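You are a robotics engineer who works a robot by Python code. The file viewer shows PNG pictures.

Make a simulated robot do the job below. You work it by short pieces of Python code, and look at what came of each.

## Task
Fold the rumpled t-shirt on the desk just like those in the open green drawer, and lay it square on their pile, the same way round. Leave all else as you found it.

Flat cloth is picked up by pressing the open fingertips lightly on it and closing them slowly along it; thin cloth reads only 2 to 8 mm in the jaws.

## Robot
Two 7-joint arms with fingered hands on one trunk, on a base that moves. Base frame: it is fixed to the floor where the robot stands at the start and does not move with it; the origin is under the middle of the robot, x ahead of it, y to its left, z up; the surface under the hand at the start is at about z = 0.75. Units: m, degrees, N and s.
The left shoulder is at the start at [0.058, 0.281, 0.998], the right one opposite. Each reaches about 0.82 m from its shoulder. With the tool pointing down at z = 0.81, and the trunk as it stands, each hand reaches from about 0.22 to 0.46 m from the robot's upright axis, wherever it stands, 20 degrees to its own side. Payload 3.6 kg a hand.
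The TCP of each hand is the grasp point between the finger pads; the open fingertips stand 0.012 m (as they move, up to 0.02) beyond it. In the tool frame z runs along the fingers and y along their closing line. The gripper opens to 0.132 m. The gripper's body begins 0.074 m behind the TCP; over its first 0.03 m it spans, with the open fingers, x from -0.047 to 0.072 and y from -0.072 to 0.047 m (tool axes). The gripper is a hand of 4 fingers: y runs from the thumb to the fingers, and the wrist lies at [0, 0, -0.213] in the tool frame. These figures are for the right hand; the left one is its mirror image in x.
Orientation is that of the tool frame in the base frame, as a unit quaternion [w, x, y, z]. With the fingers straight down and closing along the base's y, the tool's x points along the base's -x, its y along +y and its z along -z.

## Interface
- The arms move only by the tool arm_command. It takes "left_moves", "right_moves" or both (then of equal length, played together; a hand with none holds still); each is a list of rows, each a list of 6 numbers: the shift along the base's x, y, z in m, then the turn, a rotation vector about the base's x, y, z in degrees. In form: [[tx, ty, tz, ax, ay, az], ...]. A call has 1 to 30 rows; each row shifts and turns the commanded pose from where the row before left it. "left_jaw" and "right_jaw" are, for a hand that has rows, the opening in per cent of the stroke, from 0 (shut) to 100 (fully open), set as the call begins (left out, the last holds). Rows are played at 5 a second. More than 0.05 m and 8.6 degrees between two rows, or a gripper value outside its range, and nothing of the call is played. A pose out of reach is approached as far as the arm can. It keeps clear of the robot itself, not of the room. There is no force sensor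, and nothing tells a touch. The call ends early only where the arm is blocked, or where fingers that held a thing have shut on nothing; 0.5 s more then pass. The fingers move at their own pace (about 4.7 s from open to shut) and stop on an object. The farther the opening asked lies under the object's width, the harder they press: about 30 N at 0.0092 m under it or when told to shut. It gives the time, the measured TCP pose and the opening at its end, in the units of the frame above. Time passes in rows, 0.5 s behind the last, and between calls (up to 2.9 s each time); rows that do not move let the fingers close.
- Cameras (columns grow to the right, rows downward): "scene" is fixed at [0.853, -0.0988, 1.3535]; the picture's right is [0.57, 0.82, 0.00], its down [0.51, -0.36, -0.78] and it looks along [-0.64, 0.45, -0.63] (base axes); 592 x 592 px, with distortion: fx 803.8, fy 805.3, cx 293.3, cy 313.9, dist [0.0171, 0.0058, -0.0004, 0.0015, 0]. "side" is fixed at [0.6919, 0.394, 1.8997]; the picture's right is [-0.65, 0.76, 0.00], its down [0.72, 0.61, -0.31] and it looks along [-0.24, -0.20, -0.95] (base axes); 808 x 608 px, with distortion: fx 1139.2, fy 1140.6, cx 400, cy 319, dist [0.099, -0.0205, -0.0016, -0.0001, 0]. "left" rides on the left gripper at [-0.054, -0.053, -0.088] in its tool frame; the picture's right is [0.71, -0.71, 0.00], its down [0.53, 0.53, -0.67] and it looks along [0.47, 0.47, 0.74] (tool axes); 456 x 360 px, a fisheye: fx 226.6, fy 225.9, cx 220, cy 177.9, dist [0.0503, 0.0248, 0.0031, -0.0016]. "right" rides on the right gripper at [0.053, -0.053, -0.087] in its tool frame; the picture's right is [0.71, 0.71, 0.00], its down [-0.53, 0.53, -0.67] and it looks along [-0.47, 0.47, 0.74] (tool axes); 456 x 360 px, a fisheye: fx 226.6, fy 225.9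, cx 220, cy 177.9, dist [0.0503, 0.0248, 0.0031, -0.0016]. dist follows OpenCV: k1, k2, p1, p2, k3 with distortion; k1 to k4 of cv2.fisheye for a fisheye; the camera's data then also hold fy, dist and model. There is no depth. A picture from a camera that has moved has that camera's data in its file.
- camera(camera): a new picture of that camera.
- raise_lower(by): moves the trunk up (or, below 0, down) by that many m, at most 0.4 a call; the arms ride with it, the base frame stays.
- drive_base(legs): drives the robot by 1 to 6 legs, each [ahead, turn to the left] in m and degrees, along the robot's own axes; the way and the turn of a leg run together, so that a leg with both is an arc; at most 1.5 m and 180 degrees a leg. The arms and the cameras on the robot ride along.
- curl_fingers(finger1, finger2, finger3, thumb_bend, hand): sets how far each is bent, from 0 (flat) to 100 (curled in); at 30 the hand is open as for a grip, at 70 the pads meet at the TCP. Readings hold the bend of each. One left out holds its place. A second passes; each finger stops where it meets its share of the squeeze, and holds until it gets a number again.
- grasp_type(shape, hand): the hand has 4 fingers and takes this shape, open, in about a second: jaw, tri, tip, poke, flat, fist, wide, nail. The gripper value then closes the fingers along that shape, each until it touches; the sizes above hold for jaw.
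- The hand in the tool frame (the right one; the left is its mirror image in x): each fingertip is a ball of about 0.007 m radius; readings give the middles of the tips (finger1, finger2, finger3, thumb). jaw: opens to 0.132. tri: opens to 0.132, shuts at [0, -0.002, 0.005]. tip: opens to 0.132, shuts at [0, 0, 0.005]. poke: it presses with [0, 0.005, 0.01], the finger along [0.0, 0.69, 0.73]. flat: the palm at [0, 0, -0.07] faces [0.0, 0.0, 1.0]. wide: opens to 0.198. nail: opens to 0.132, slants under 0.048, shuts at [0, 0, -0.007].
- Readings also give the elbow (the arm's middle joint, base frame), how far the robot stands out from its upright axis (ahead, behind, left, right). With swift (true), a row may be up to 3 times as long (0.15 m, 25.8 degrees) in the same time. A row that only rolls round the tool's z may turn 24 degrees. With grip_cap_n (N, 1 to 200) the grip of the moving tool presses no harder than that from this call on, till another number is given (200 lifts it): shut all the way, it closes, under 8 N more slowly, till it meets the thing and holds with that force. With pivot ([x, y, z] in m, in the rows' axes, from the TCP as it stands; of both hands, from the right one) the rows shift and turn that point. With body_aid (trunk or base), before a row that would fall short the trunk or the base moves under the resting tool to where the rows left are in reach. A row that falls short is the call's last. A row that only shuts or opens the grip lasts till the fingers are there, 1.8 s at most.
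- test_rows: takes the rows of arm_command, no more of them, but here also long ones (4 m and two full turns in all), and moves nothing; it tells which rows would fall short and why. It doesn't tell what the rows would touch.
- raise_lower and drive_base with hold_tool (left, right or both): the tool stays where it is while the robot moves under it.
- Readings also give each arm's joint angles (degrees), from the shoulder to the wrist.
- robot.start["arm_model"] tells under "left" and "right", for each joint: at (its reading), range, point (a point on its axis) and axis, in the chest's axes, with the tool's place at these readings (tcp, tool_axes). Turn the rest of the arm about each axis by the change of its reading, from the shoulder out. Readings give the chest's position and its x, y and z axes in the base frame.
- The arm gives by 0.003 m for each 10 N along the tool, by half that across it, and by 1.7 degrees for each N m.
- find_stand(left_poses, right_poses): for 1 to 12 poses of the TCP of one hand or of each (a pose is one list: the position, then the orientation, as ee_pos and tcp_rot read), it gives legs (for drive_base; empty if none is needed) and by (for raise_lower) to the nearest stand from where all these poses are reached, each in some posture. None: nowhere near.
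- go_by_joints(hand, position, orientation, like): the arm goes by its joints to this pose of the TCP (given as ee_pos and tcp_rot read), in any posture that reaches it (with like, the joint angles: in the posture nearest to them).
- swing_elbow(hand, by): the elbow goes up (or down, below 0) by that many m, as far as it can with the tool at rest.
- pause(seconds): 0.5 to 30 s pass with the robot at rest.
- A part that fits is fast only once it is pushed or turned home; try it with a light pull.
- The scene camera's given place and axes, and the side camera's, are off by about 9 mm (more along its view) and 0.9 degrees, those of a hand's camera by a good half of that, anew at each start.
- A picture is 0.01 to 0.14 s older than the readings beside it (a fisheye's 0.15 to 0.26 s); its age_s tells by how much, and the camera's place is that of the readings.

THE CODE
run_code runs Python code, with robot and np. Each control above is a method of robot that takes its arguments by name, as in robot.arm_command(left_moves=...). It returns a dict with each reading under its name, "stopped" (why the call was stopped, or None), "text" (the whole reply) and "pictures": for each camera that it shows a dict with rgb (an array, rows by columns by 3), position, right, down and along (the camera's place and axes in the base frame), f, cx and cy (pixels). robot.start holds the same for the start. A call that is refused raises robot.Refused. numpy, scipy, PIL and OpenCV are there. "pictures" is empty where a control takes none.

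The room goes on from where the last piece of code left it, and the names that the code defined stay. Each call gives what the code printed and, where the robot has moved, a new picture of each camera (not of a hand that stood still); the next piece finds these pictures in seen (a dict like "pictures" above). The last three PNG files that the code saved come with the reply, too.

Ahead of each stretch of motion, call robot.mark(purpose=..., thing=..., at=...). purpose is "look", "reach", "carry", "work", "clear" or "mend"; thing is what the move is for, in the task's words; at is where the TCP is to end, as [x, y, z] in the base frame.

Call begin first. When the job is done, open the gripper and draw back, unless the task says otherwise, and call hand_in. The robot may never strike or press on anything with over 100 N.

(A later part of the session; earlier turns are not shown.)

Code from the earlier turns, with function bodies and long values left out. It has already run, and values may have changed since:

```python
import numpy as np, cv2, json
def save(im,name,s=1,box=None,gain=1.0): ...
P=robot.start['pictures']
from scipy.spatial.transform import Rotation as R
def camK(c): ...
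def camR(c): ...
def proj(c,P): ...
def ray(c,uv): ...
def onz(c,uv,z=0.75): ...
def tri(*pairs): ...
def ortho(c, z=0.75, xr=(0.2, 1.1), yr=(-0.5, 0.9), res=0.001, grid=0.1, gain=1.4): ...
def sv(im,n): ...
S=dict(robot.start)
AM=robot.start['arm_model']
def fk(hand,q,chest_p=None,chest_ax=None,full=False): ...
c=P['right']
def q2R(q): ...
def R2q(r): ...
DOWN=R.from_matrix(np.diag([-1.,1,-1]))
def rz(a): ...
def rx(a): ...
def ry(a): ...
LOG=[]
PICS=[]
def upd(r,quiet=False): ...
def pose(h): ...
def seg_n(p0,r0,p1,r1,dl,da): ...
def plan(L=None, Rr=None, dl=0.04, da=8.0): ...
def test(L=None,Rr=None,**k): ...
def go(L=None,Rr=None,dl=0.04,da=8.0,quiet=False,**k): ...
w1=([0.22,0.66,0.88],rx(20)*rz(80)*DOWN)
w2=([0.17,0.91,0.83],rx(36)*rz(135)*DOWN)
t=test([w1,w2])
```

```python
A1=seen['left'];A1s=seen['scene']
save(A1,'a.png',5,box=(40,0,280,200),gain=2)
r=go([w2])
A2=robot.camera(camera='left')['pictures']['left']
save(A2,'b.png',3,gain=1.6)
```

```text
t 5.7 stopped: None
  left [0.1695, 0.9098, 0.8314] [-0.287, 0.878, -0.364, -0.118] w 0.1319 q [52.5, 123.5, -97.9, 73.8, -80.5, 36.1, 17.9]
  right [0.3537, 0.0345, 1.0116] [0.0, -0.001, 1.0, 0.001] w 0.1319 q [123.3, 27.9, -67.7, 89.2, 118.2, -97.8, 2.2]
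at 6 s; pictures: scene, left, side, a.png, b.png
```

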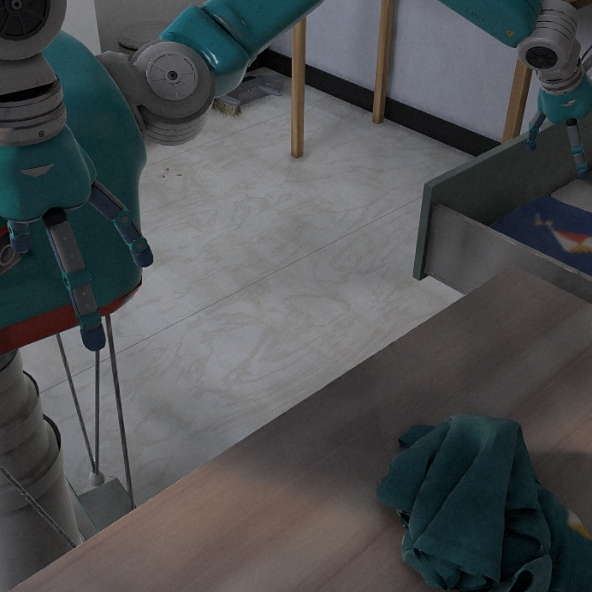

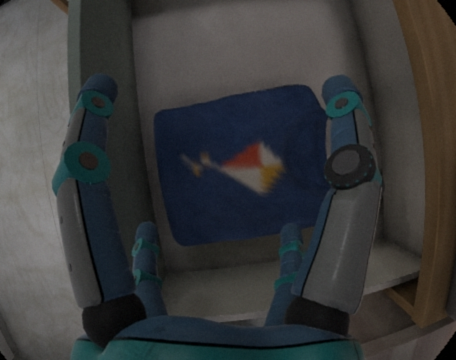

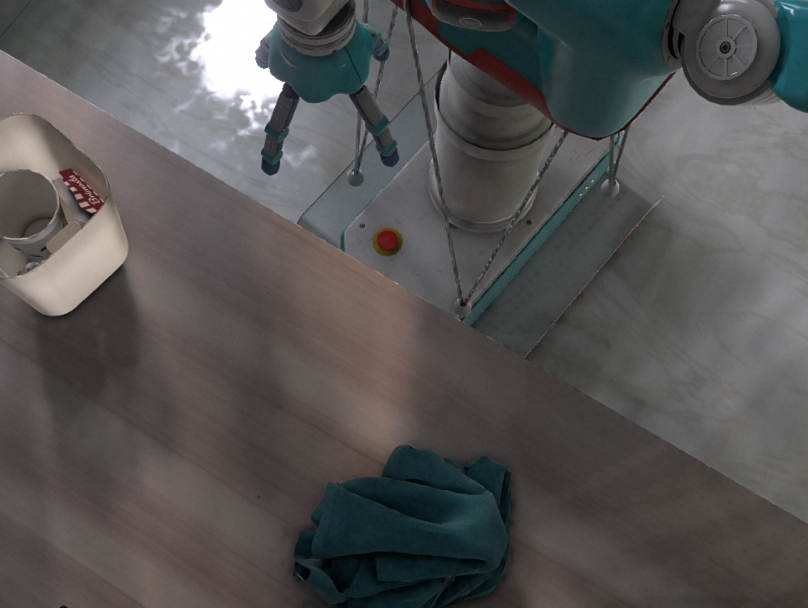

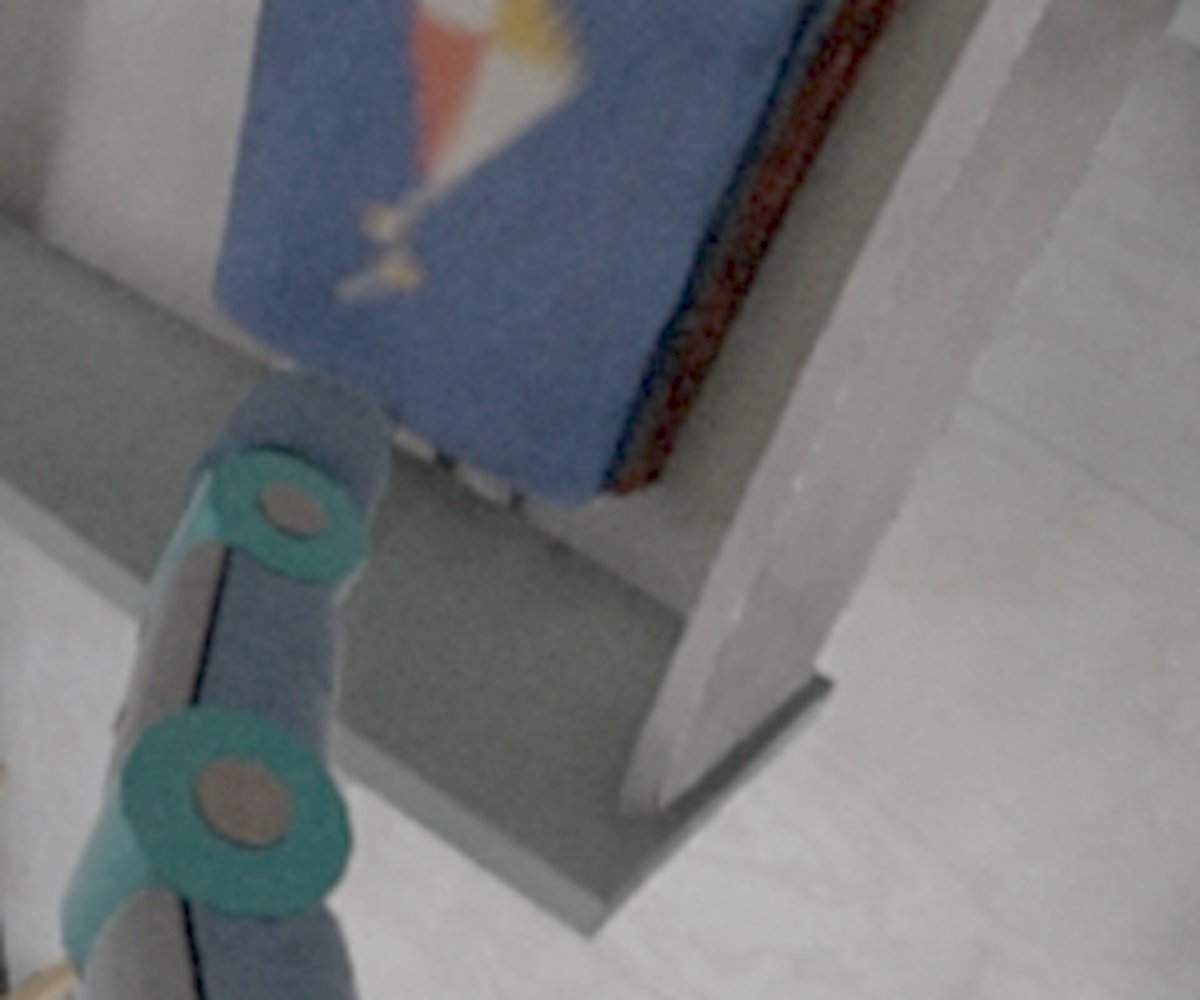

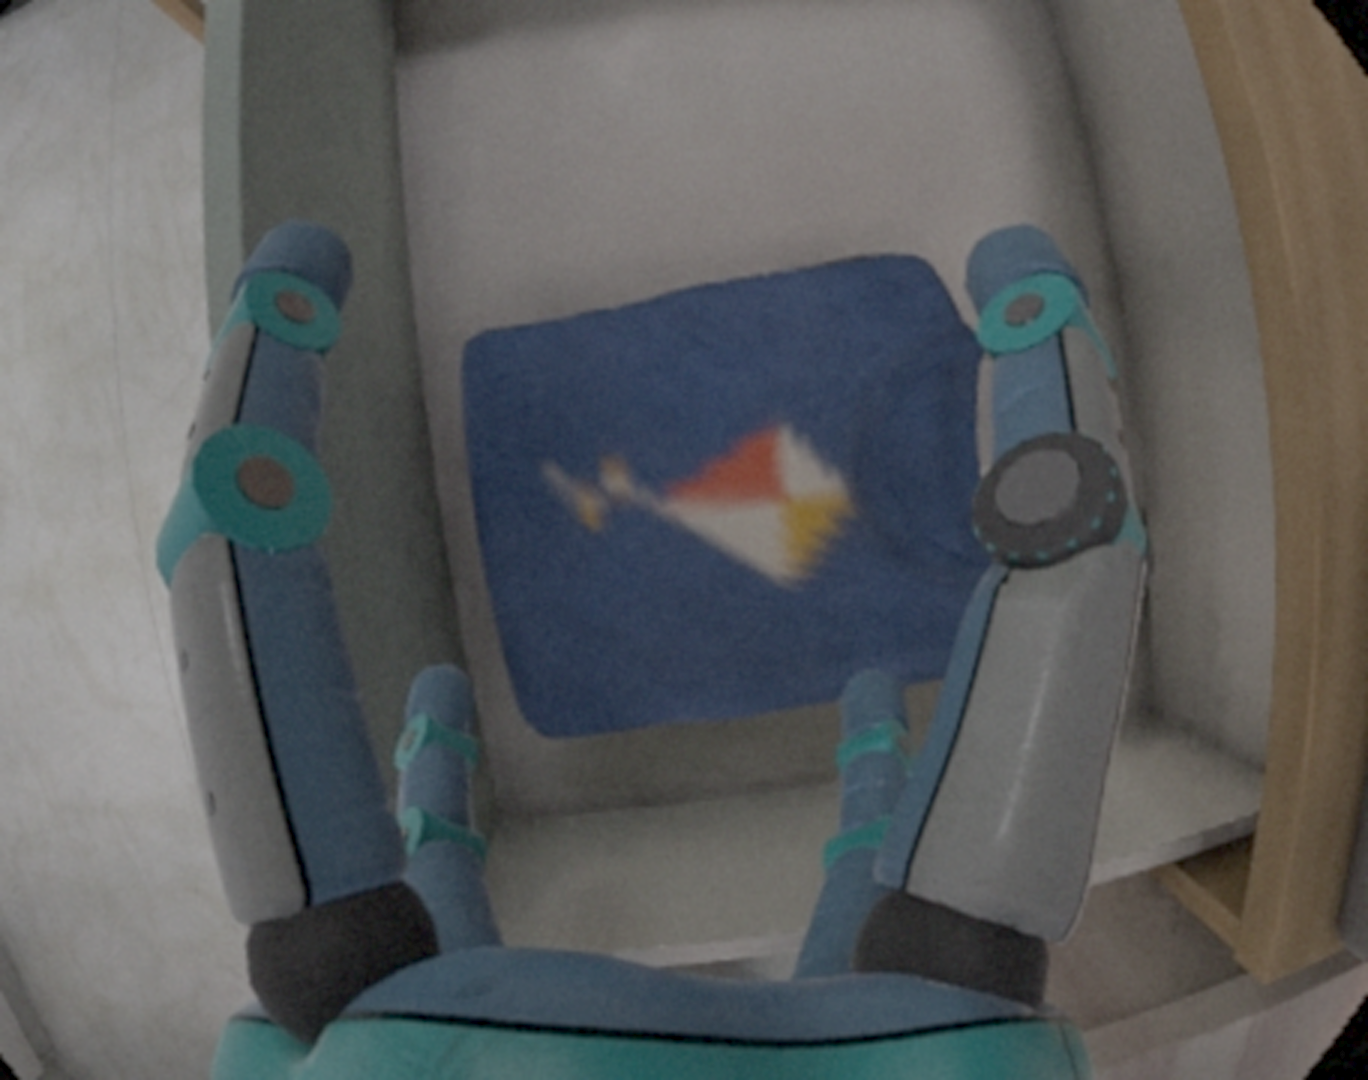

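```python
def snap(cam,n=4):
    ps=[robot.camera(camera=cam)['pictures'][cam] for i in range(n)]
    c=dict(ps[-1]);c['rgb']=np.clip(np.mean([p['rgb'].astype(float) for p in ps],0)+0.5,0,255).astype(np.uint8);return c
A2=snap('left',8);SC=snap('scene',4)
def a1(x,y): return (40+(x+.5)/5-.5,(y+.5)/5-.5)
def a2(x,y): return ((x+.5)/3-.5,(y+.5)/3-.5)
for n,u,v in [('bow1',(382,222),(615,478)),('bow2',(400,274),(590,510)),('kite c',(493,33),(783,500)),('kite r',(582,72),(795,585)),('corner near R',(590,503),(545,737)),('corner near L',(215,297),(465,345)),]:
    print(n,tri((A1,a1(*u)),(A2,a2(*v))))
def sc(x,y): return (400+(x+.5)/5-.5,90+(y+.5)/5-.5)
print('bow1',tri((SC,sc(745,665)),(A2,a2(615,478))),'bow2',tri((SC,sc(690,662)),(A2,a2(590,510))),'kc',tri((SC,sc(903,768)),(A2,a2(783,500))))
sv(ortho(A2,z=0.52,xr=(-0.1,0.45),yr=(0.75,1.25),res=0.0005,grid=0.05,gain=1.9),'a.png')
save(A2,'b.png',6,box=(140,70,350,260),gain=2)
```

```text
bow1 (array([0.14648323, 0.91348681, 0.65466545]), [0.004276227048845878, 0.004276227048845788])
bow2 (array([0.1349028 , 0.89937061, 0.65276143]), [0.004763272320774541, 0.004763272320774402])
kite c (array([0.21923835, 0.90429883, 0.65723117]), [0.003637097329046647, 0.003637097329046771])
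kite r (array([0.22473905, 0.86763744, 0.65986844]), [0.003554402502870229, 0.0035544025028702965])
corner near R (array([0.11243592, 0.79481936, 0.65503774]), [0.00429788455704051, 0.004297884557040549])
corner near L (array([0.08051923, 0.97405246, 0.65277498]), [0.0033125449651570074, 0.00331254496515707])
bow1 (array([0.15051527, 0.91626753, 0.62163814]), [0.0027661719318220744, 0.0027661719318220587]) bow2 (array([0.13896151, 0.9012454 , 0.62271593]), [0.003292351434326646, 0.00329235143432671]) kc (array([0.22838168, 0.90448141, 0.62627706]), [0.0002071750275015859, 0.00020717502750168852])
at 6 s; pictures: a.png, b.png
```

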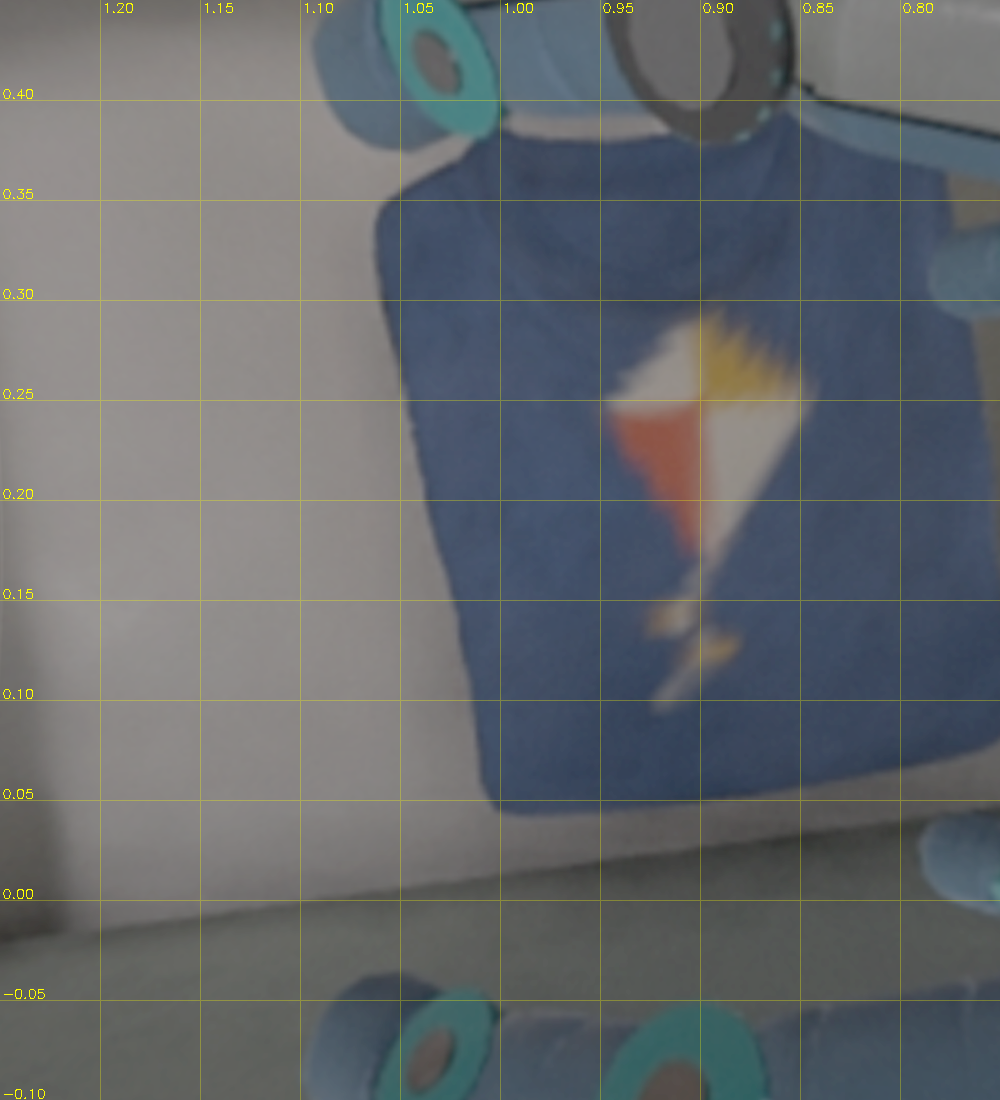

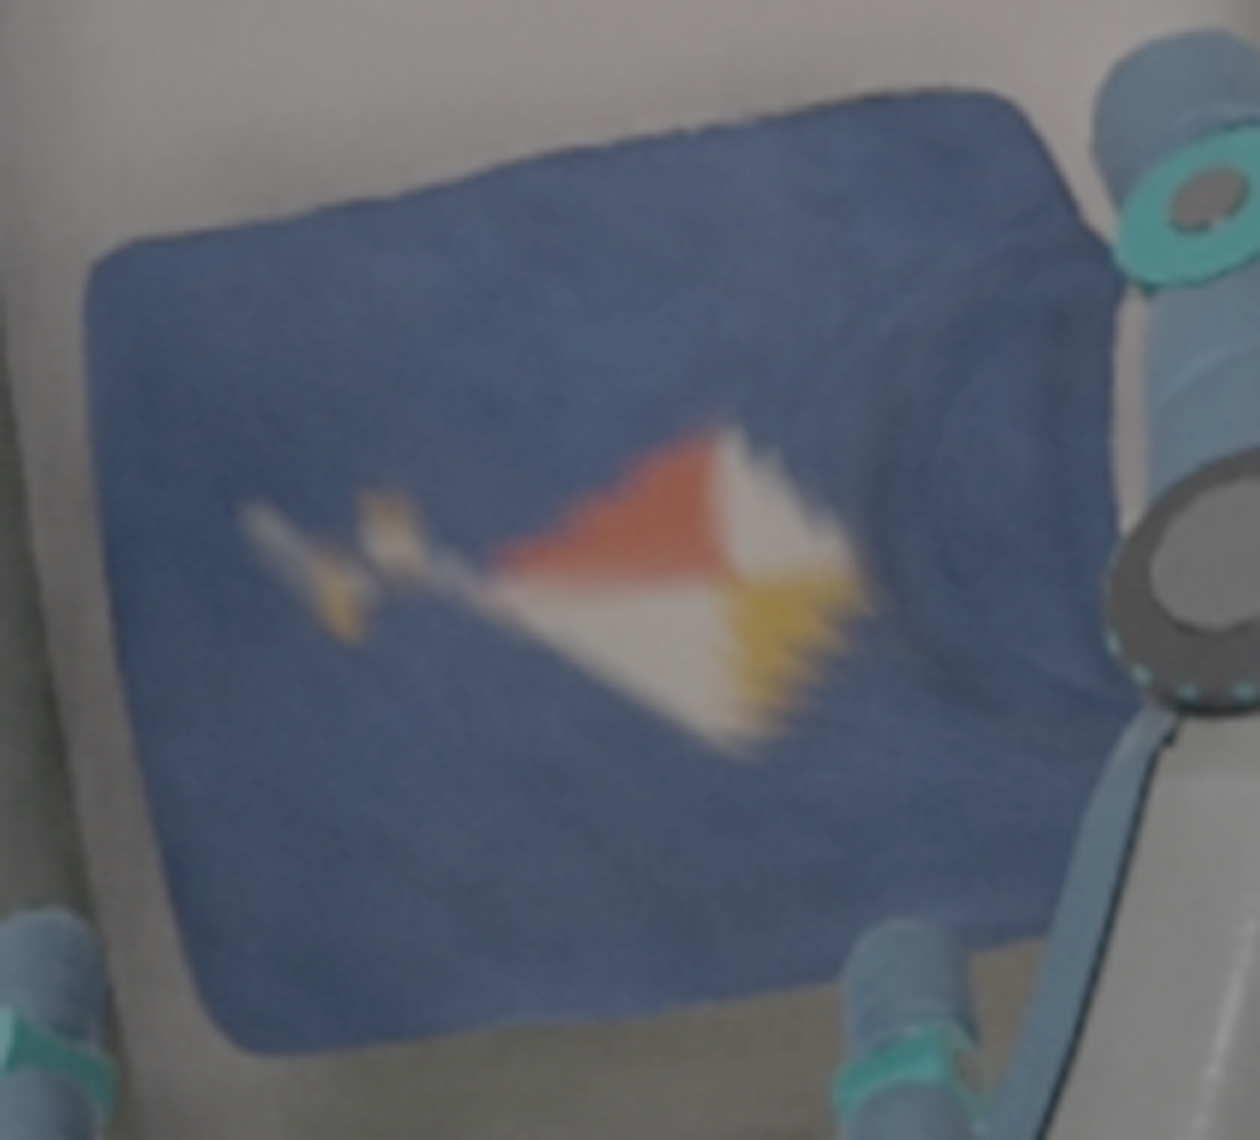

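```python
def tips(st,h):
    return np.array(st[h+'_ee_pos'])+q2R(st[h+'_tcp_rot']).apply(np.array(st[h+'_fingertips']))
def crops(items,name,s=8,w=16):
    out=[]
    for c,p in items:
        u=proj(c,p)[0];x0,y0=int(round(u[0]))-w,int(round(u[1]))-w
        if not(0<u[0]<c['rgb'].shape[1] and 0<u[1]<c['rgb'].shape[0]): 
            out.append(np.zeros((2*w*s,2*w*s,3),np.uint8));continue
        pad=cv2.copyMakeBorder(c['rgb'],50,50,50,50,0)
        a=cv2.resize(pad[y0+50:y0+50+2*w,x0+50:x0+50+2*w],None,fx=s,fy=s,interpolation=cv2.INTER_CUBIC)
        a=(255*(a/255.)**(1/1.7)).astype(np.uint8)
        rad=0.007*c['f']/np.linalg.norm(p-c['position'])*s
        cv2.circle(a,(int((u[0]-x0+.5)*s),int((u[1]-y0+.5)*s)),int(rad),(255,0,0),1)
        cv2.putText(a,'%d: %.1f,%.1f'%(len(out),*u),(2,14),0,0.5,(255,255,0),1)
        out.append(a)
    while len(out)%4: out.append(np.zeros_like(out[0]))
    sv(np.vstack([np.hstack(out[i:i+4]) for i in range(0,len(out),4)]),name)
st0=robot.start;st1=LOG[0];st2=LOG[1]
IT=[(P['scene'],p) for p in tips(st0,'left')]+[(P['scene'],p) for p in tips(st0,'right')]+[(A1s,p) for p in tips(st1,'left')]+[(SC,p) for p in tips(st2,'left')]
crops(IT,'a.png',s=6,w=24)
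IT2=[(P['side'],p) for p in tips(st0,'left')]+[(P['side'],p) for p in tips(st0,'right')]
crops(IT2,'b.png',s=5,w=30)
IT3=[(A2,p) for p in tips(st2,'left')]+[(P['right'],p) for p in tips(st0,'right')]
crops(IT3,'c.png',s=5,w=30)
```

```text
at 6 s; pictures: a.png, b.png, c.png
```

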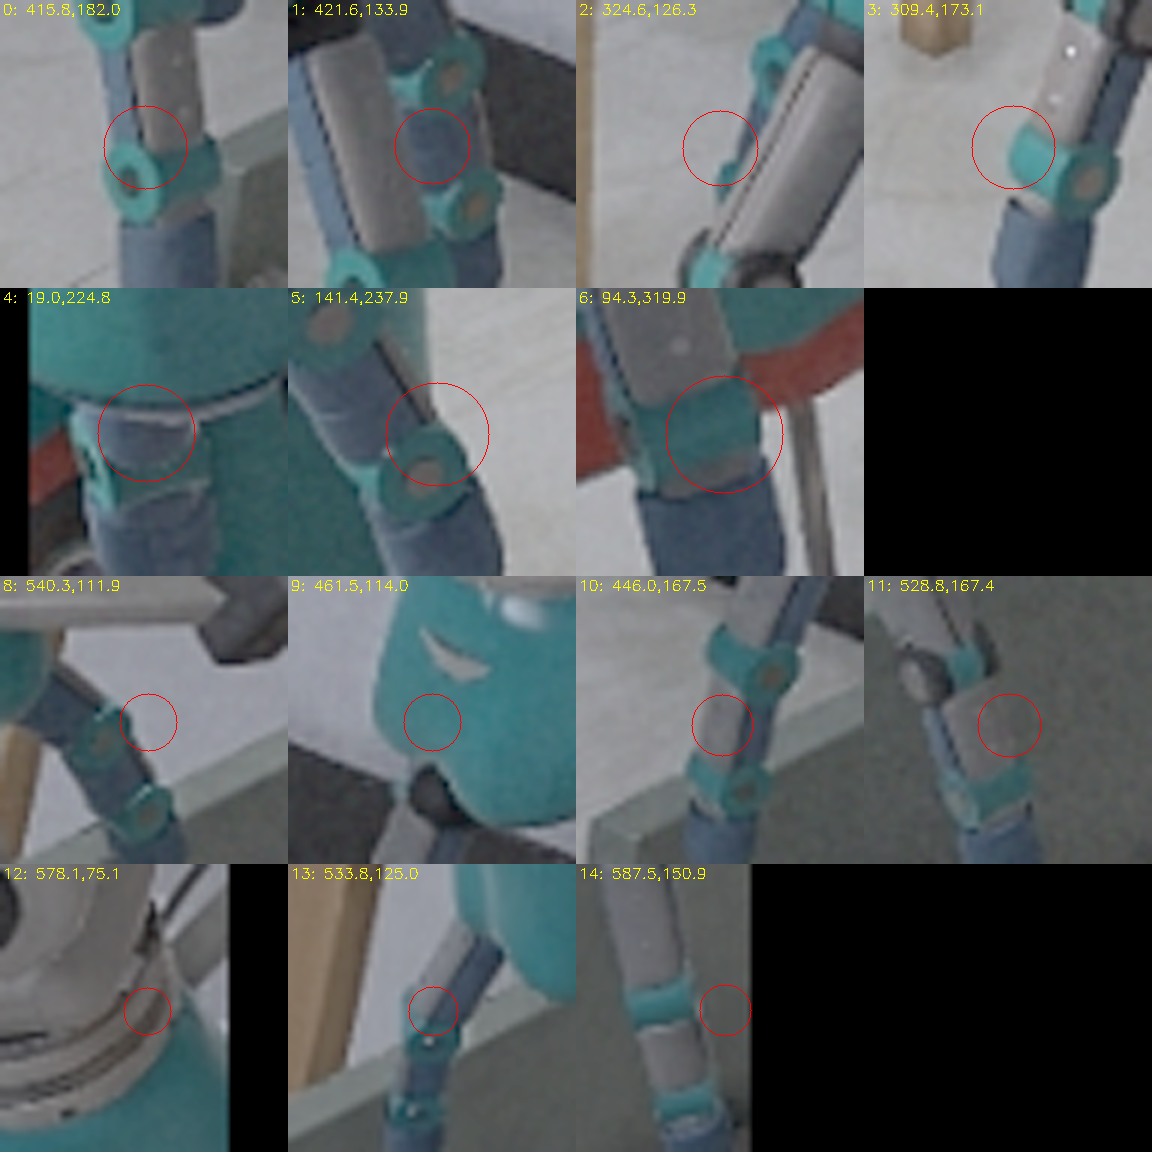

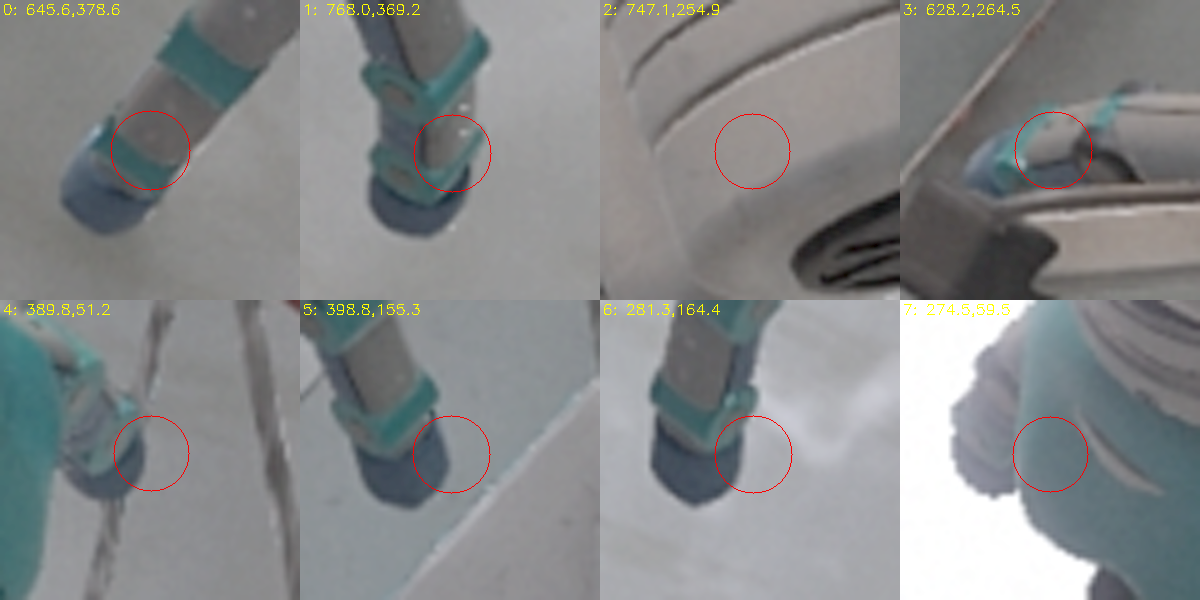

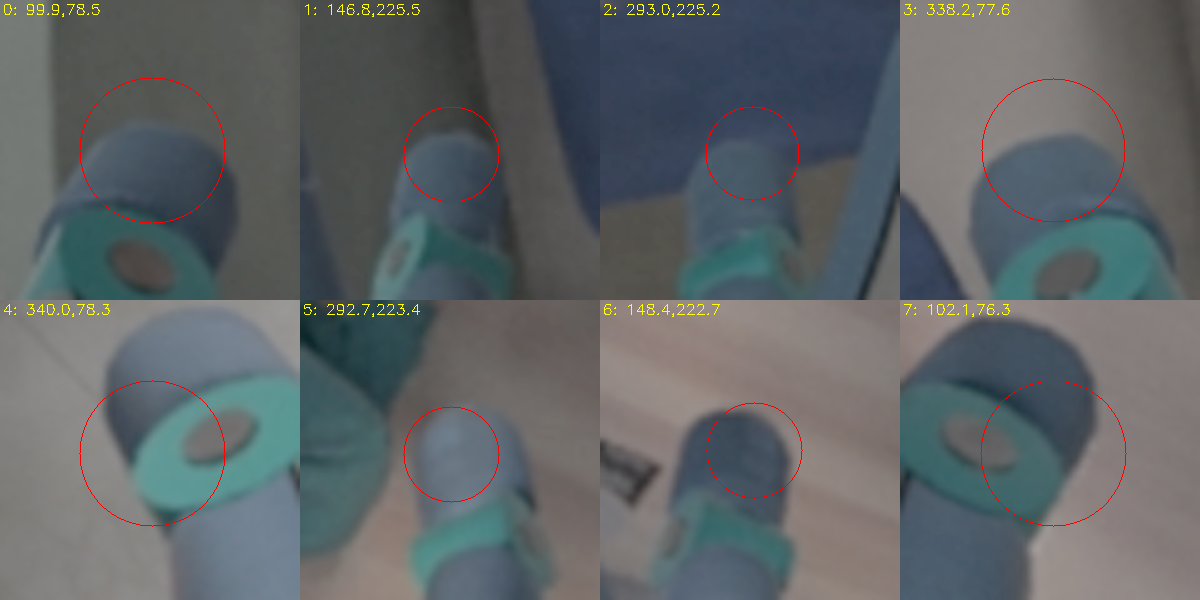

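```python
from scipy.optimize import least_squares
CAL={k:np.zeros(6) for k in('scene','side','left','right')}
def cc(c,name,cal=None):
    if c.get('cal'): c=c['raw']
    x=(cal or CAL)[name];M=camR(c)
    d=dict(c);d['position']=c['position']+x[:3]@M
    M2=R.from_rotvec(x[3:]).as_matrix()@M
    d['right'],d['down'],d['along']=M2;d['cal']=True;d['raw']=c
    return d
tl0,tr0,tl1,tl2=tips(st0,'left'),tips(st0,'right'),tips(st1,'left'),tips(st2,'left')
KN=[('scene',P['scene'],tl0[0],(419.6,203.6),3),('scene',P['scene'],tl0[1],(427,155),3),('scene',P['scene'],tl0[3],(313.8,192.8),3),
('scene',P['scene'],tr0[0],(20,244.5),4),('scene',P['scene'],tr0[1],(142.8,258.8),4),('scene',P['scene'],tr0[2],(92.8,340.3),4),
('scene',A1s,tl1[0],(541,133),3),('scene',A1s,tl1[2],(445,187),3),('scene',A1s,tl1[3],(528,189),3),('scene',SC,tl2[1],(530.5,147),3),('scene',SC,tl2[2],(583,174),3),
('side',P['side'],tl0[0],(636.5,387.2),3),('side',P['side'],tl0[1],(761.3,377.8),3),('side',P['side'],tl0[3],(618,269.5),3),
('side',P['side'],tr0[0],(380.3,52.3),3),('side',P['side'],tr0[1],(389.7,157.3),3),('side',P['side'],tr0[2],(270,166),3),
('left',A2,tl2[0],(99.2,87.3),1.5),('left',A2,tl2[1],(146,231),1.5),('left',A2,tl2[2],(291,231.5),1.5),('left',A2,tl2[3],(338.3,89.3),1.5),
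('right',P['right'],tr0[0],(346.5,64.5),1.5),('right',P['right'],tr0[1],(295.5,223.5),1.5),('right',P['right'],tr0[2],(143.8,224),1.5),('right',P['right'],tr0[3],(94.5,63.8),1.5)]
FT=[ [('left',A1,a1(382,222)),('left',A2,a2(615,478)),('scene',SC,sc(745,665))],
[('left',A1,a1(400,274)),('left',A2,a2(590,510)),('scene',SC,sc(690,662))],
[('left',A1,a1(493,33)),('left',A2,a2(783,500)),('scene',SC,sc(903,768))],
[('left',A1,a1(582,72)),('left',A2,a2(795,585)),('scene',SC,sc(838,810))],
[('left',A1,a1(590,935)),('scene',SC,sc(135,482)),('left',P['left'],(197.3,237))],
[('left',A1,a1(832,683)),('scene',SC,sc(67,937)),('left',P['left'],(201.3,187))],
[('left',A1,(305,66)),('scene',SC,sc(563,875))],
]
def fit(KN,FT,extra=None):
    X0=[tri(*[(cc(c,n),uv) for n,c,uv in f])[0] for f in FT]
    names=list(CAL)
    def res(x):
        cal={n:x[6*i:6*i+6] for i,n in enumerate(names)};X=x[24:].reshape(-1,3);o=[]
        for n,c,p,uv,s in KN: o+=list((proj(cc(c,n,cal),p)[0]-uv)/s)
        for f,p in zip(FT,X):
            for n,c,uv in f: o+=list((proj(cc(c,n,cal),p)[0]-uv)/(1.5 if n in('left','right') else 2))
        for n in names:
            k=1 if n in('scene','side') else 0.6
            o+=list(cal[n][:3]/(np.array([.006,.006,.012])*k))+list(cal[n][3:]/(np.radians(0.8)*k))
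        if extra: o+=extra(cal,X)
        return np.array(o)
    s=least_squares(res,np.r_[np.concatenate([CAL[n] for n in names]),np.ravel(X0)],loss='soft_l1',x_scale=0.01)
    for i,n in enumerate(names): CAL[n]=s.x[6*i:6*i+6];print(n,(CAL[n][:3]*1000).round(1),np.degrees(CAL[n][3:]).round(2))
    print('res',s.fun.round(1));print(s.x[24:].reshape(-1,3).round(3))
    return s
s=fit(KN,FT)
crops([(cc(c,'scene'),p) for c,p in IT],'a.png',s=6,w=20)
save(A1,'b.png',4,box=(230,0,456,200),gain=2)
```

```text
scene [-5.6 -7.6  0.4] [-0.83 -0.43  0.68]
side [ 1.5 -0.9 11.5] [-0.17 -0.46  0.43]
left [ 2.3 -3.7 -0.8] [-0.31  0.93  0.22]
right [0.3 2.9 7.7] [-0.39 -0.04 -0.06]
res [-1.  -0.  -1.6  0.  -1.1  0.1  0.1 -0.4  0.1 -0.3  0.7  0.1 -0.6  0.2
  0.1  0.1 -0.1 -0.1  0.5 -0.5  0.8 -0.6  0.1 -0.5 -0.5 -0.2  0.6  0.2
  0.2  0.1 -0.2  0.2  0.   0.1  0.2  0.9  1.2 -0.   1.3  0.2 -0.4 -1.6
  0.3  0.8  0.2 -0.4  0.2 -1.2 -0.7  0.2  0.  -0.8 -0.4  0.2 -0.1  0.
 -0.2 -1.1 -0.6  0.3 -0.1  0.3 -0.2 -0.5 -0.2  0.2 -0.2  0.2  0.1 -0.4
 -0.4  0.2  0.1 -0.   0.4 -0.8 -0.7 -0.8 -0.   0.4 -0.3  2.3  0.9  0.8
 -0.2 -0.1 -0.1  0.5  1.2  0.2 -0.9 -1.3  0.  -1.  -0.5  0.9  0.3 -0.2
  1.  -0.2 -0.6  0.5  0.6 -1.  -0.1 -0.6  1.9  0.5  0.1  0.8  1.1 -0.8
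 -0.1 -0.1]
[[0.147 0.92  0.656]
 [0.136 0.906 0.655]
 [0.22  0.911 0.657]
 [0.225 0.874 0.658]
 [0.064 0.704 0.756]
 [0.069 0.703 0.582]
 [0.288 0.662 0.75 ]]
at 6 s; pictures: a.png, b.png
```

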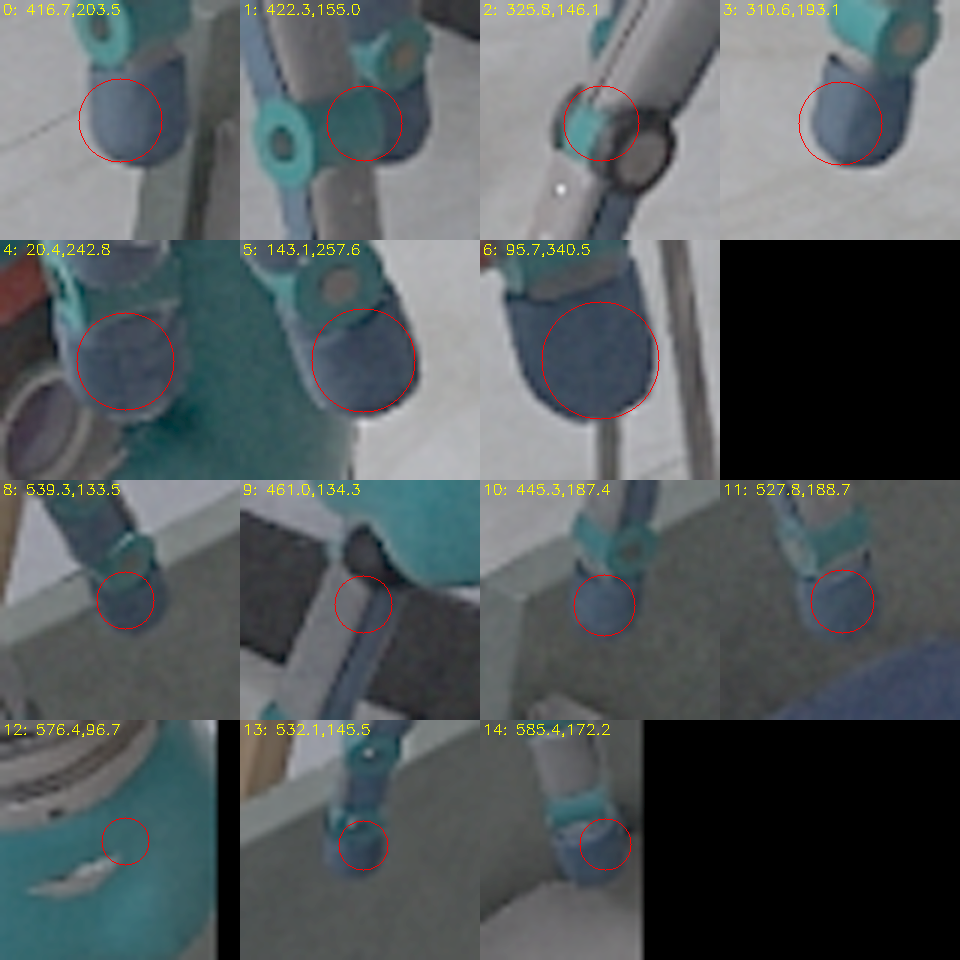

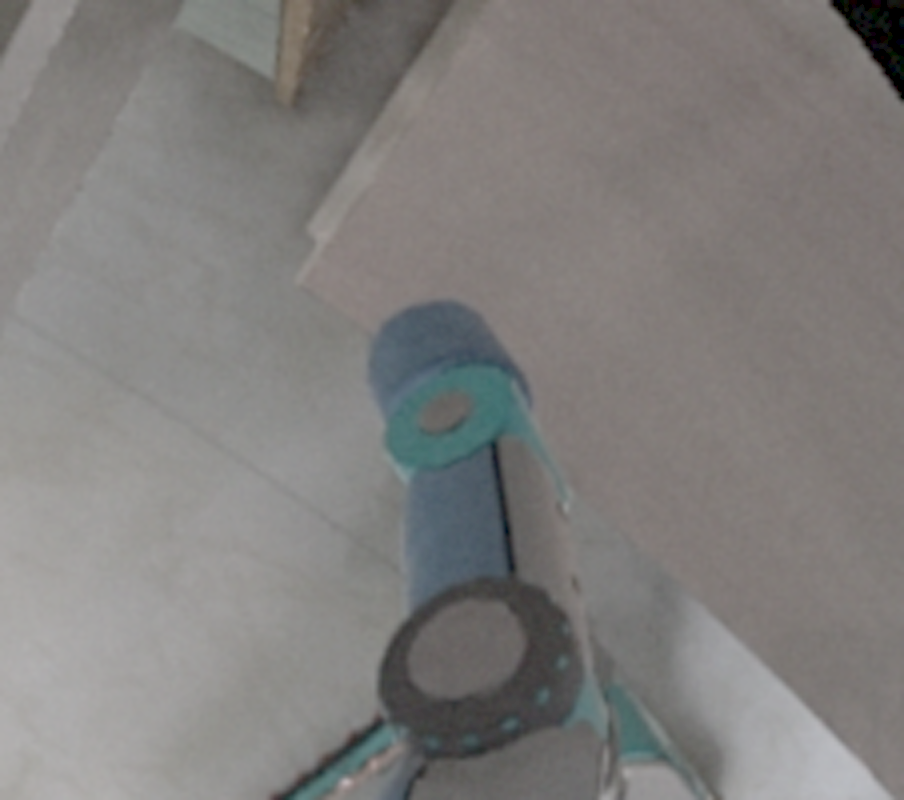

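```python
FT[-1][0]=('left',A1,(304.5,70));s=fit(KN,FT)
sd=cc(P['side'],'side');sn=cc(SC,'scene')
print(onz(sd,[(0,51),(400,284),(808,525)]),onz(sn,[(10,591),(260,427),(512,265),(591,303)]))
e=onz(sd,[(0,51),(808,525)]);TH=np.degrees(np.arctan2(e[0,0]-e[1,0],e[1,1]-e[0,1]));print(TH)
TH=8.3
def W(u,v,z=None):
    p=rz(TH).apply([u,v,0 if z is None else z]);return p
def D(p): return rz(-TH).apply(p)
def dcam(c):
    d=dict(c);Rm=rz(-TH)
    for k in('position','right','down','along'): d[k]=Rm.apply(c[k])
    return d
def od(c,name,**k): return ortho(dcam(cc(c,name)),**k)
sv(od(A2,'left',z=0.656,xr=(0.15,0.55),yr=(0.65,1.1),res=0.0005,grid=0.05,gain=1.9),'a.png')
sv(od(A1,'left',z=0.656,xr=(0.15,0.55),yr=(0.65,1.1),res=0.0005,grid=0.05,gain=1.9),'b.png')
sv(od(P['side'],'side',z=0.75,xr=(0.2,1.0),yr=(-0.5,0.7),res=0.001,grid=0.1,gain=1.5),'c.png')
```

```text
scene [-6.2 -7.   1.6] [-0.89 -0.45  0.63]
side [ 1.5 -0.9 11.5] [-0.17 -0.46  0.43]
left [ 2.3 -3.8 -0.9] [-0.31  0.93  0.26]
right [0.3 2.9 7.7] [-0.39 -0.04 -0.06]
res [-0.8 -0.1 -1.5 -0.  -1.   0.1  0.1 -0.4  0.1 -0.3  0.8  0.1 -0.5  0.2
  0.2  0.2  0.  -0.1  0.6 -0.5  0.9 -0.6  0.1 -0.5 -0.5 -0.2  0.6  0.2
  0.2  0.1 -0.2  0.2  0.   0.1  0.3  0.9  1.2 -0.   1.3  0.2 -0.5 -1.4
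  0.3  0.8  0.2 -0.4  0.2 -1.2 -0.7  0.2  0.  -0.8 -0.5  0.2  0.   0.
 -0.2 -1.1 -0.6  0.3 -0.   0.3 -0.2 -0.4 -0.3  0.2 -0.1  0.2  0.1 -0.4
 -0.5  0.2  0.2 -0.   0.4 -0.8 -0.7 -0.7 -0.   0.5 -0.3  2.4  0.9  0.8
 -0.2 -0.1 -0.   0.1  0.2  0.  -1.  -1.2  0.1 -1.1 -0.6  0.8  0.3 -0.2
  1.  -0.2 -0.6  0.5  0.6 -1.1 -0.1 -0.6  1.9  0.6  0.1  0.8  1.1 -0.8
 -0.1 -0.1]
[[0.147 0.92  0.656]
 [0.136 0.906 0.655]
 [0.219 0.911 0.657]
 [0.225 0.874 0.658]
 [0.064 0.704 0.756]
 [0.069 0.703 0.582]
 [0.286 0.66  0.75 ]]
[[ 0.44343431 -0.39013625  0.75      ]
 [ 0.36129963  0.12825906  0.75      ]
 [ 0.29155877  0.59709456  0.75      ]] [[ 0.38764789 -0.06412334  0.75      ]
 [ 0.34683751  0.21551001  0.75      ]
 [ 0.28597488  0.65859275  0.75      ]
 [ 0.40065964  0.67774862  0.75      ]]
8.745815279010014
at 6 s; pictures: a.png, b.png, c.png
```

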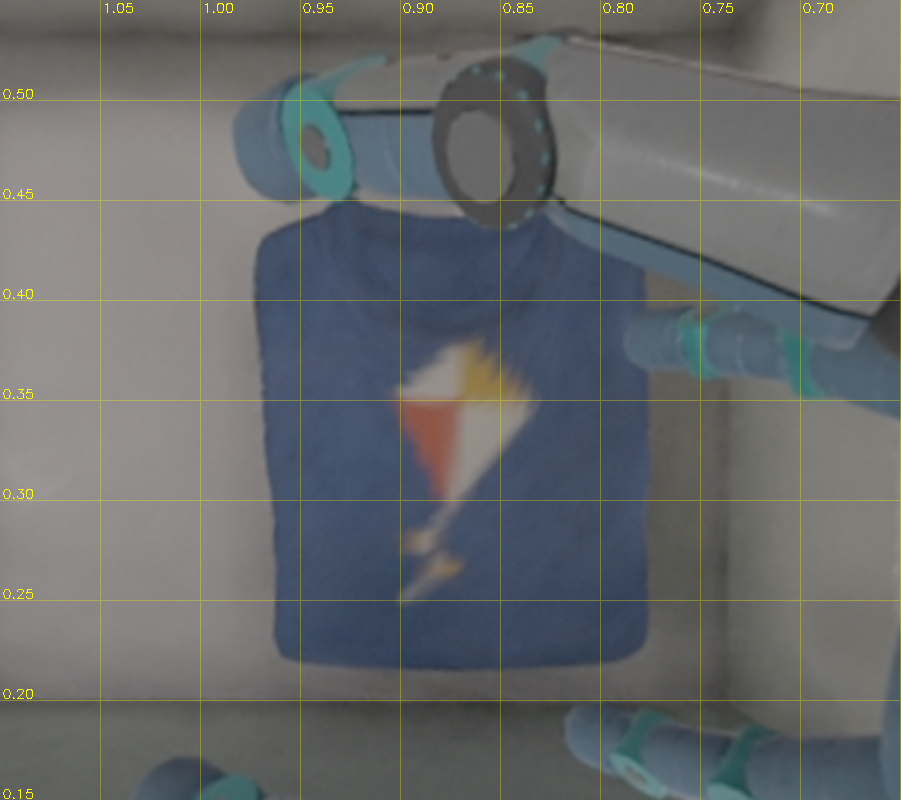

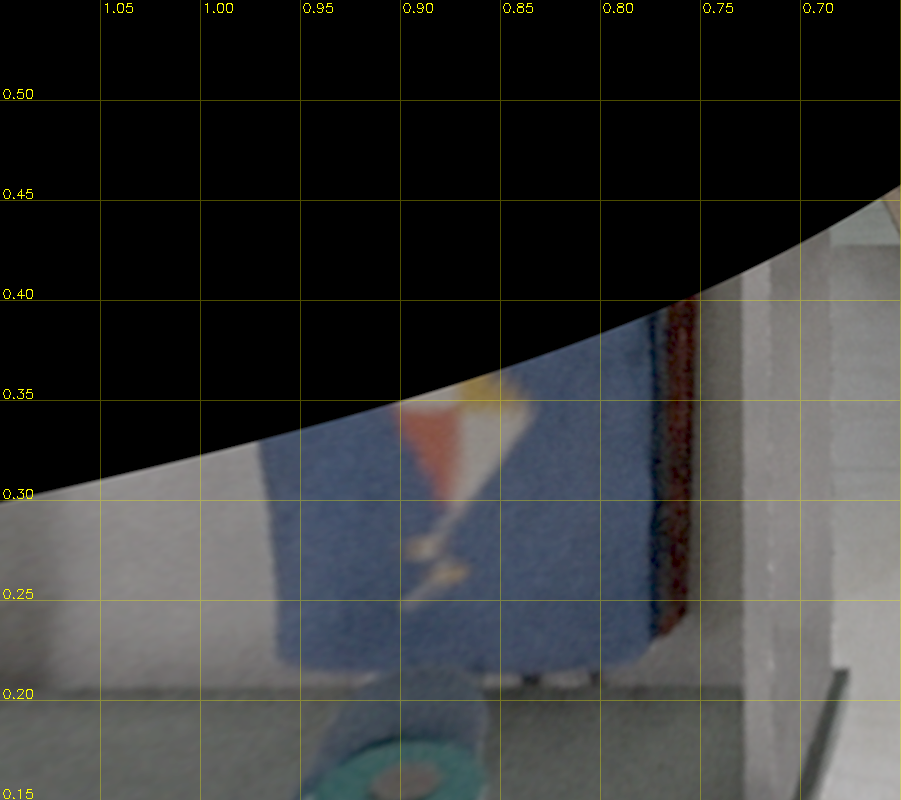

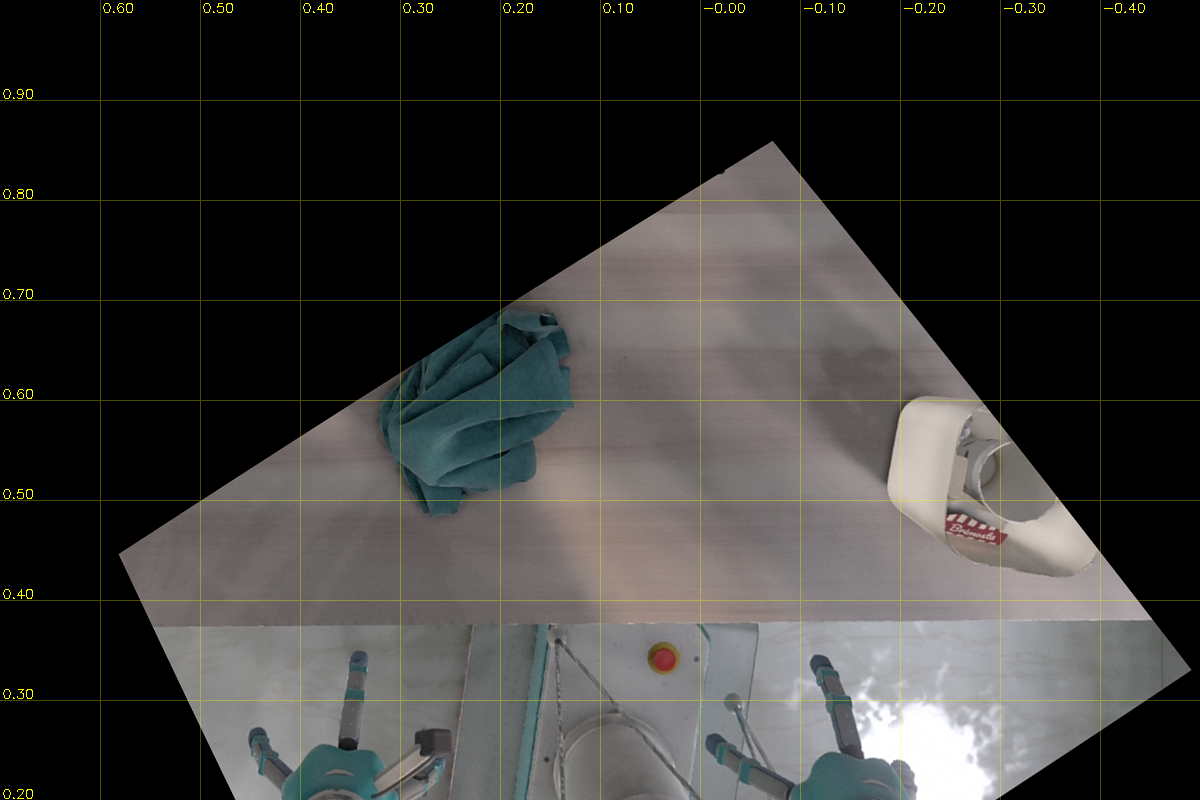

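```python
L0=cc(P['left'],'left');cA2=cc(A2,'left');cA1=cc(A1,'left')
p,e=tri((L0,(53,175)),(cA2,a2(1268,980)));print('cab corner',D(p),e)
for z in (p[2],):
    print(D(onz(cA2,[a2(1182,0),a2(1250,250),a2(1275,600),a2(1268,980),a2(1365,945)],z)).round(3))
    print(D(onz(L0,[(53,175),(47,269),(0,147)],z)).round(3))
print('panel',D(onz(cA2,[a2(205,0),a2(240,0),a2(205,250),a2(240,250)],0.756)).round(3))
print('floor',D(onz(cA2,[a2(398,60),a2(495,820),a2(1140,720),a2(1060,20)],0.61)).round(3))
print('side rim',D(onz(cA1,[a1(625,800),a1(665,812),a1(990,0),a1(1045,0)],0.735)).round(3),D(onz(sn,[sc(180,570),sc(950,940)],0.735)).round(3))
print('basket',D(onz(sd,[(128,250),(60,315)],0.75)).round(3))
print('base',tri((sd,(663,197)),(L0,(265,7))), onz(sd,[(663,197),(527,358),(298,222),(445,62)],0.2))
save(A2,'a.png',5,box=(300,150,456,360),gain=2)
save(P['left'],'b.png',4,box=(230,0,456,200),gain=1.6)
```

```text
cab corner [0.51008738 0.66580051 0.7815867 ] [0.0006960442518263849, 0.0006960442518265109]
[[0.489 1.021 0.782]
 [0.489 0.935 0.782]
 [0.486 0.826 0.782]
 [0.509 0.666 0.782]
 [0.568 0.659 0.782]]
[[0.511 0.667 0.782]
 [0.504 1.255 0.782]
 [0.637 0.67  0.782]]
panel [[0.162 1.089 0.756]
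 [0.178 1.082 0.756]
 [0.163 0.987 0.756]
 [0.177 0.983 0.756]]
floor [[0.186 1.146 0.61 ]
 [0.179 0.712 0.61 ]
 [0.563 0.706 0.61 ]
 [0.575 1.131 0.61 ]]
side rim [[0.192 0.699 0.735]
 [0.196 0.688 0.735]
 [0.405 0.704 0.735]
 [0.41  0.694 0.735]] [[0.191 0.684 0.735]
 [0.455 0.683 0.735]]
basket [[ 0.499 -0.19   0.75 ]
 [ 0.596 -0.206  0.75 ]]
base (array([0.36624393, 0.34386447, 1.26493603]), [0.013122341318070555, 0.013122341318070557]) [[-0.18640335  0.22568636  0.2       ]
 [ 0.16822566  0.22863249  0.2       ]
 [ 0.23030767 -0.19188335  0.2       ]
 [-0.14681661 -0.19955699  0.2       ]]
at 6 s; pictures: a.png, b.png
```

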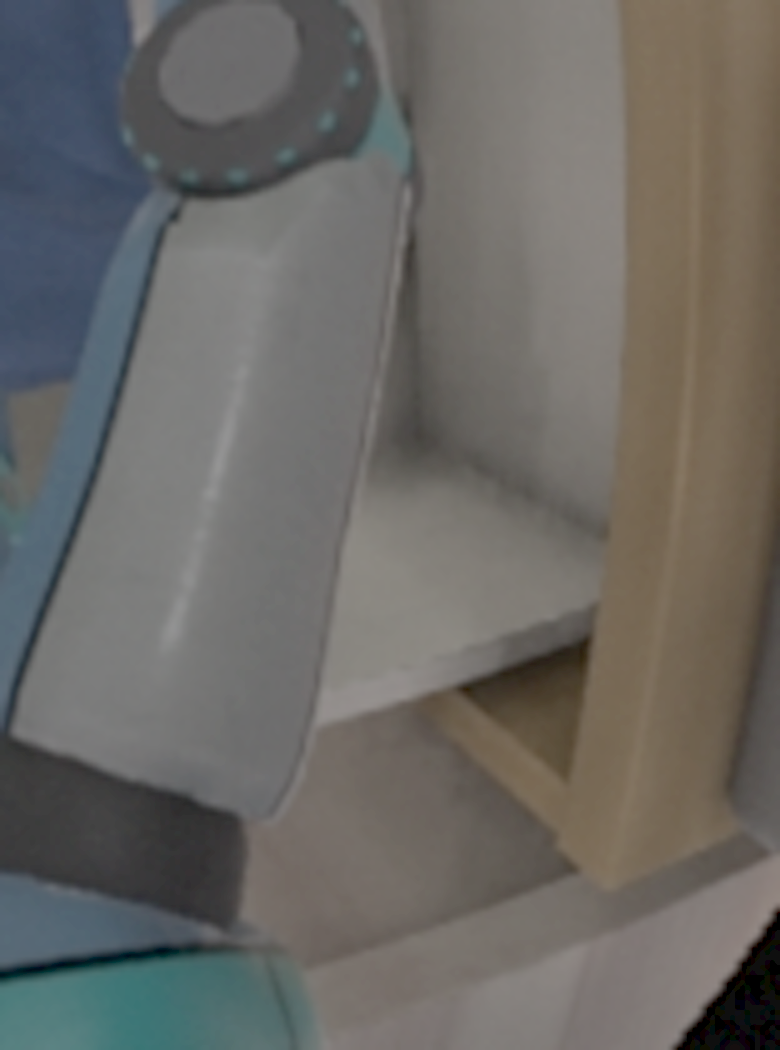

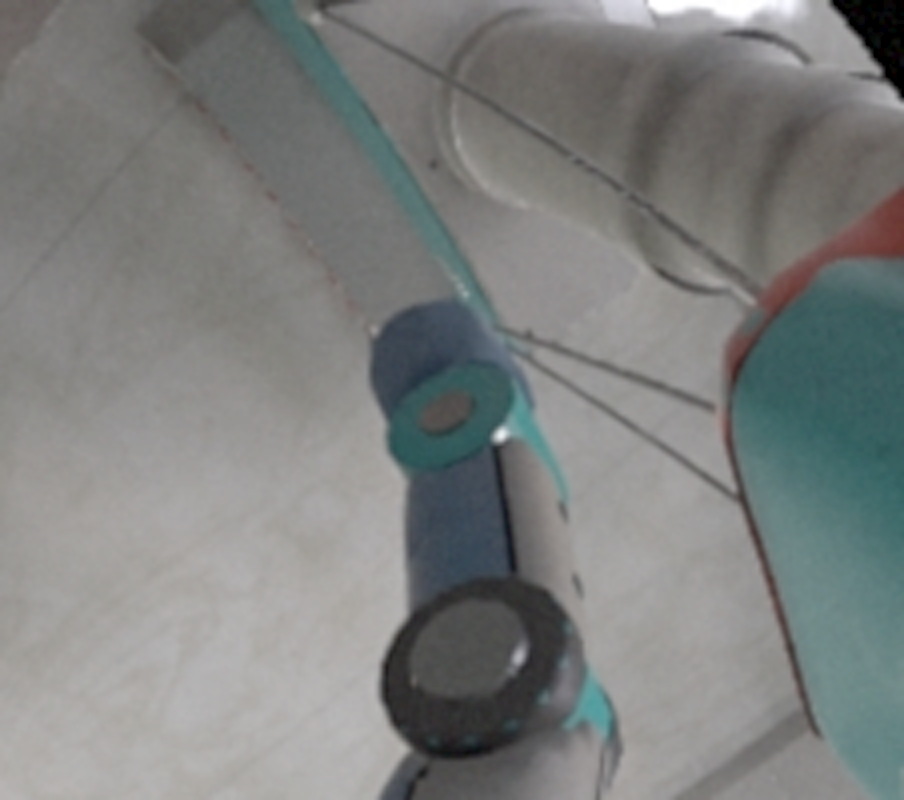

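```python
R0=cc(P['right'],'right')
save(P['right'],'a.png',5,box=(80,0,360,190),gain=1.5)
for uv in [(305,109),(296,113),(160,2),(110,1),(152,24),(257,96),(295,124)]:
    print(uv,[D(onz(R0,[uv],z))[0].round(3) for z in (0,0.3,0.6,0.7)])
print(D(onz(cA1,[(307,58),(345,0)],0)),D(onz(cA1,[(302,25)],0)))
sv(od(P['right'],'right',z=0.0,xr=(-0.3,0.8),yr=(-0.6,0.9),res=0.0015,grid=0.1,gain=1.5),'b.png')
```

```text
(305, 109) [array([0.409, 0.596, 0.   ]), array([0.38 , 0.416, 0.3  ]), array([0.35 , 0.237, 0.6  ]), array([0.34 , 0.178, 0.7  ])]
(296, 113) [array([0.459, 0.574, 0.   ]), array([0.415, 0.401, 0.3  ]), array([0.372, 0.228, 0.6  ]), array([0.358, 0.17 , 0.7  ])]
(160, 2) [array([ 0.422, -0.285,  0.   ]), array([ 0.388, -0.223,  0.3  ]), array([ 0.355, -0.161,  0.6  ]), array([ 0.344, -0.14 ,  0.7  ])]
(110, 1) [array([ 0.53 , -0.488,  0.   ]), array([ 0.467, -0.37 ,  0.3  ]), array([ 0.404, -0.252,  0.6  ]), array([ 0.383, -0.213,  0.7  ])]
(152, 24) [array([ 0.524, -0.265,  0.   ]), array([ 0.462, -0.209,  0.3  ]), array([ 0.401, -0.152,  0.6  ]), array([ 0.381, -0.133,  0.7  ])]
(257, 96) [array([0.522, 0.344, 0.   ]), array([0.461, 0.234, 0.3  ]), array([0.401, 0.124, 0.6  ]), array([0.38 , 0.087, 0.7  ])]
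(295, 124) [array([0.509, 0.62 , 0.   ]), array([0.452, 0.434, 0.3  ]), array([0.395, 0.249, 0.6  ]), array([0.376, 0.187, 0.7  ])]
[[ 4.19523445e-01  5.86129874e-01  0.00000000e+00]
 [ 6.91768101e-01  5.87662133e-01 -1.11022302e-16]] [[0.51848445 0.67213531 0.        ]]
at 6 s; pictures: a.png, b.png
```

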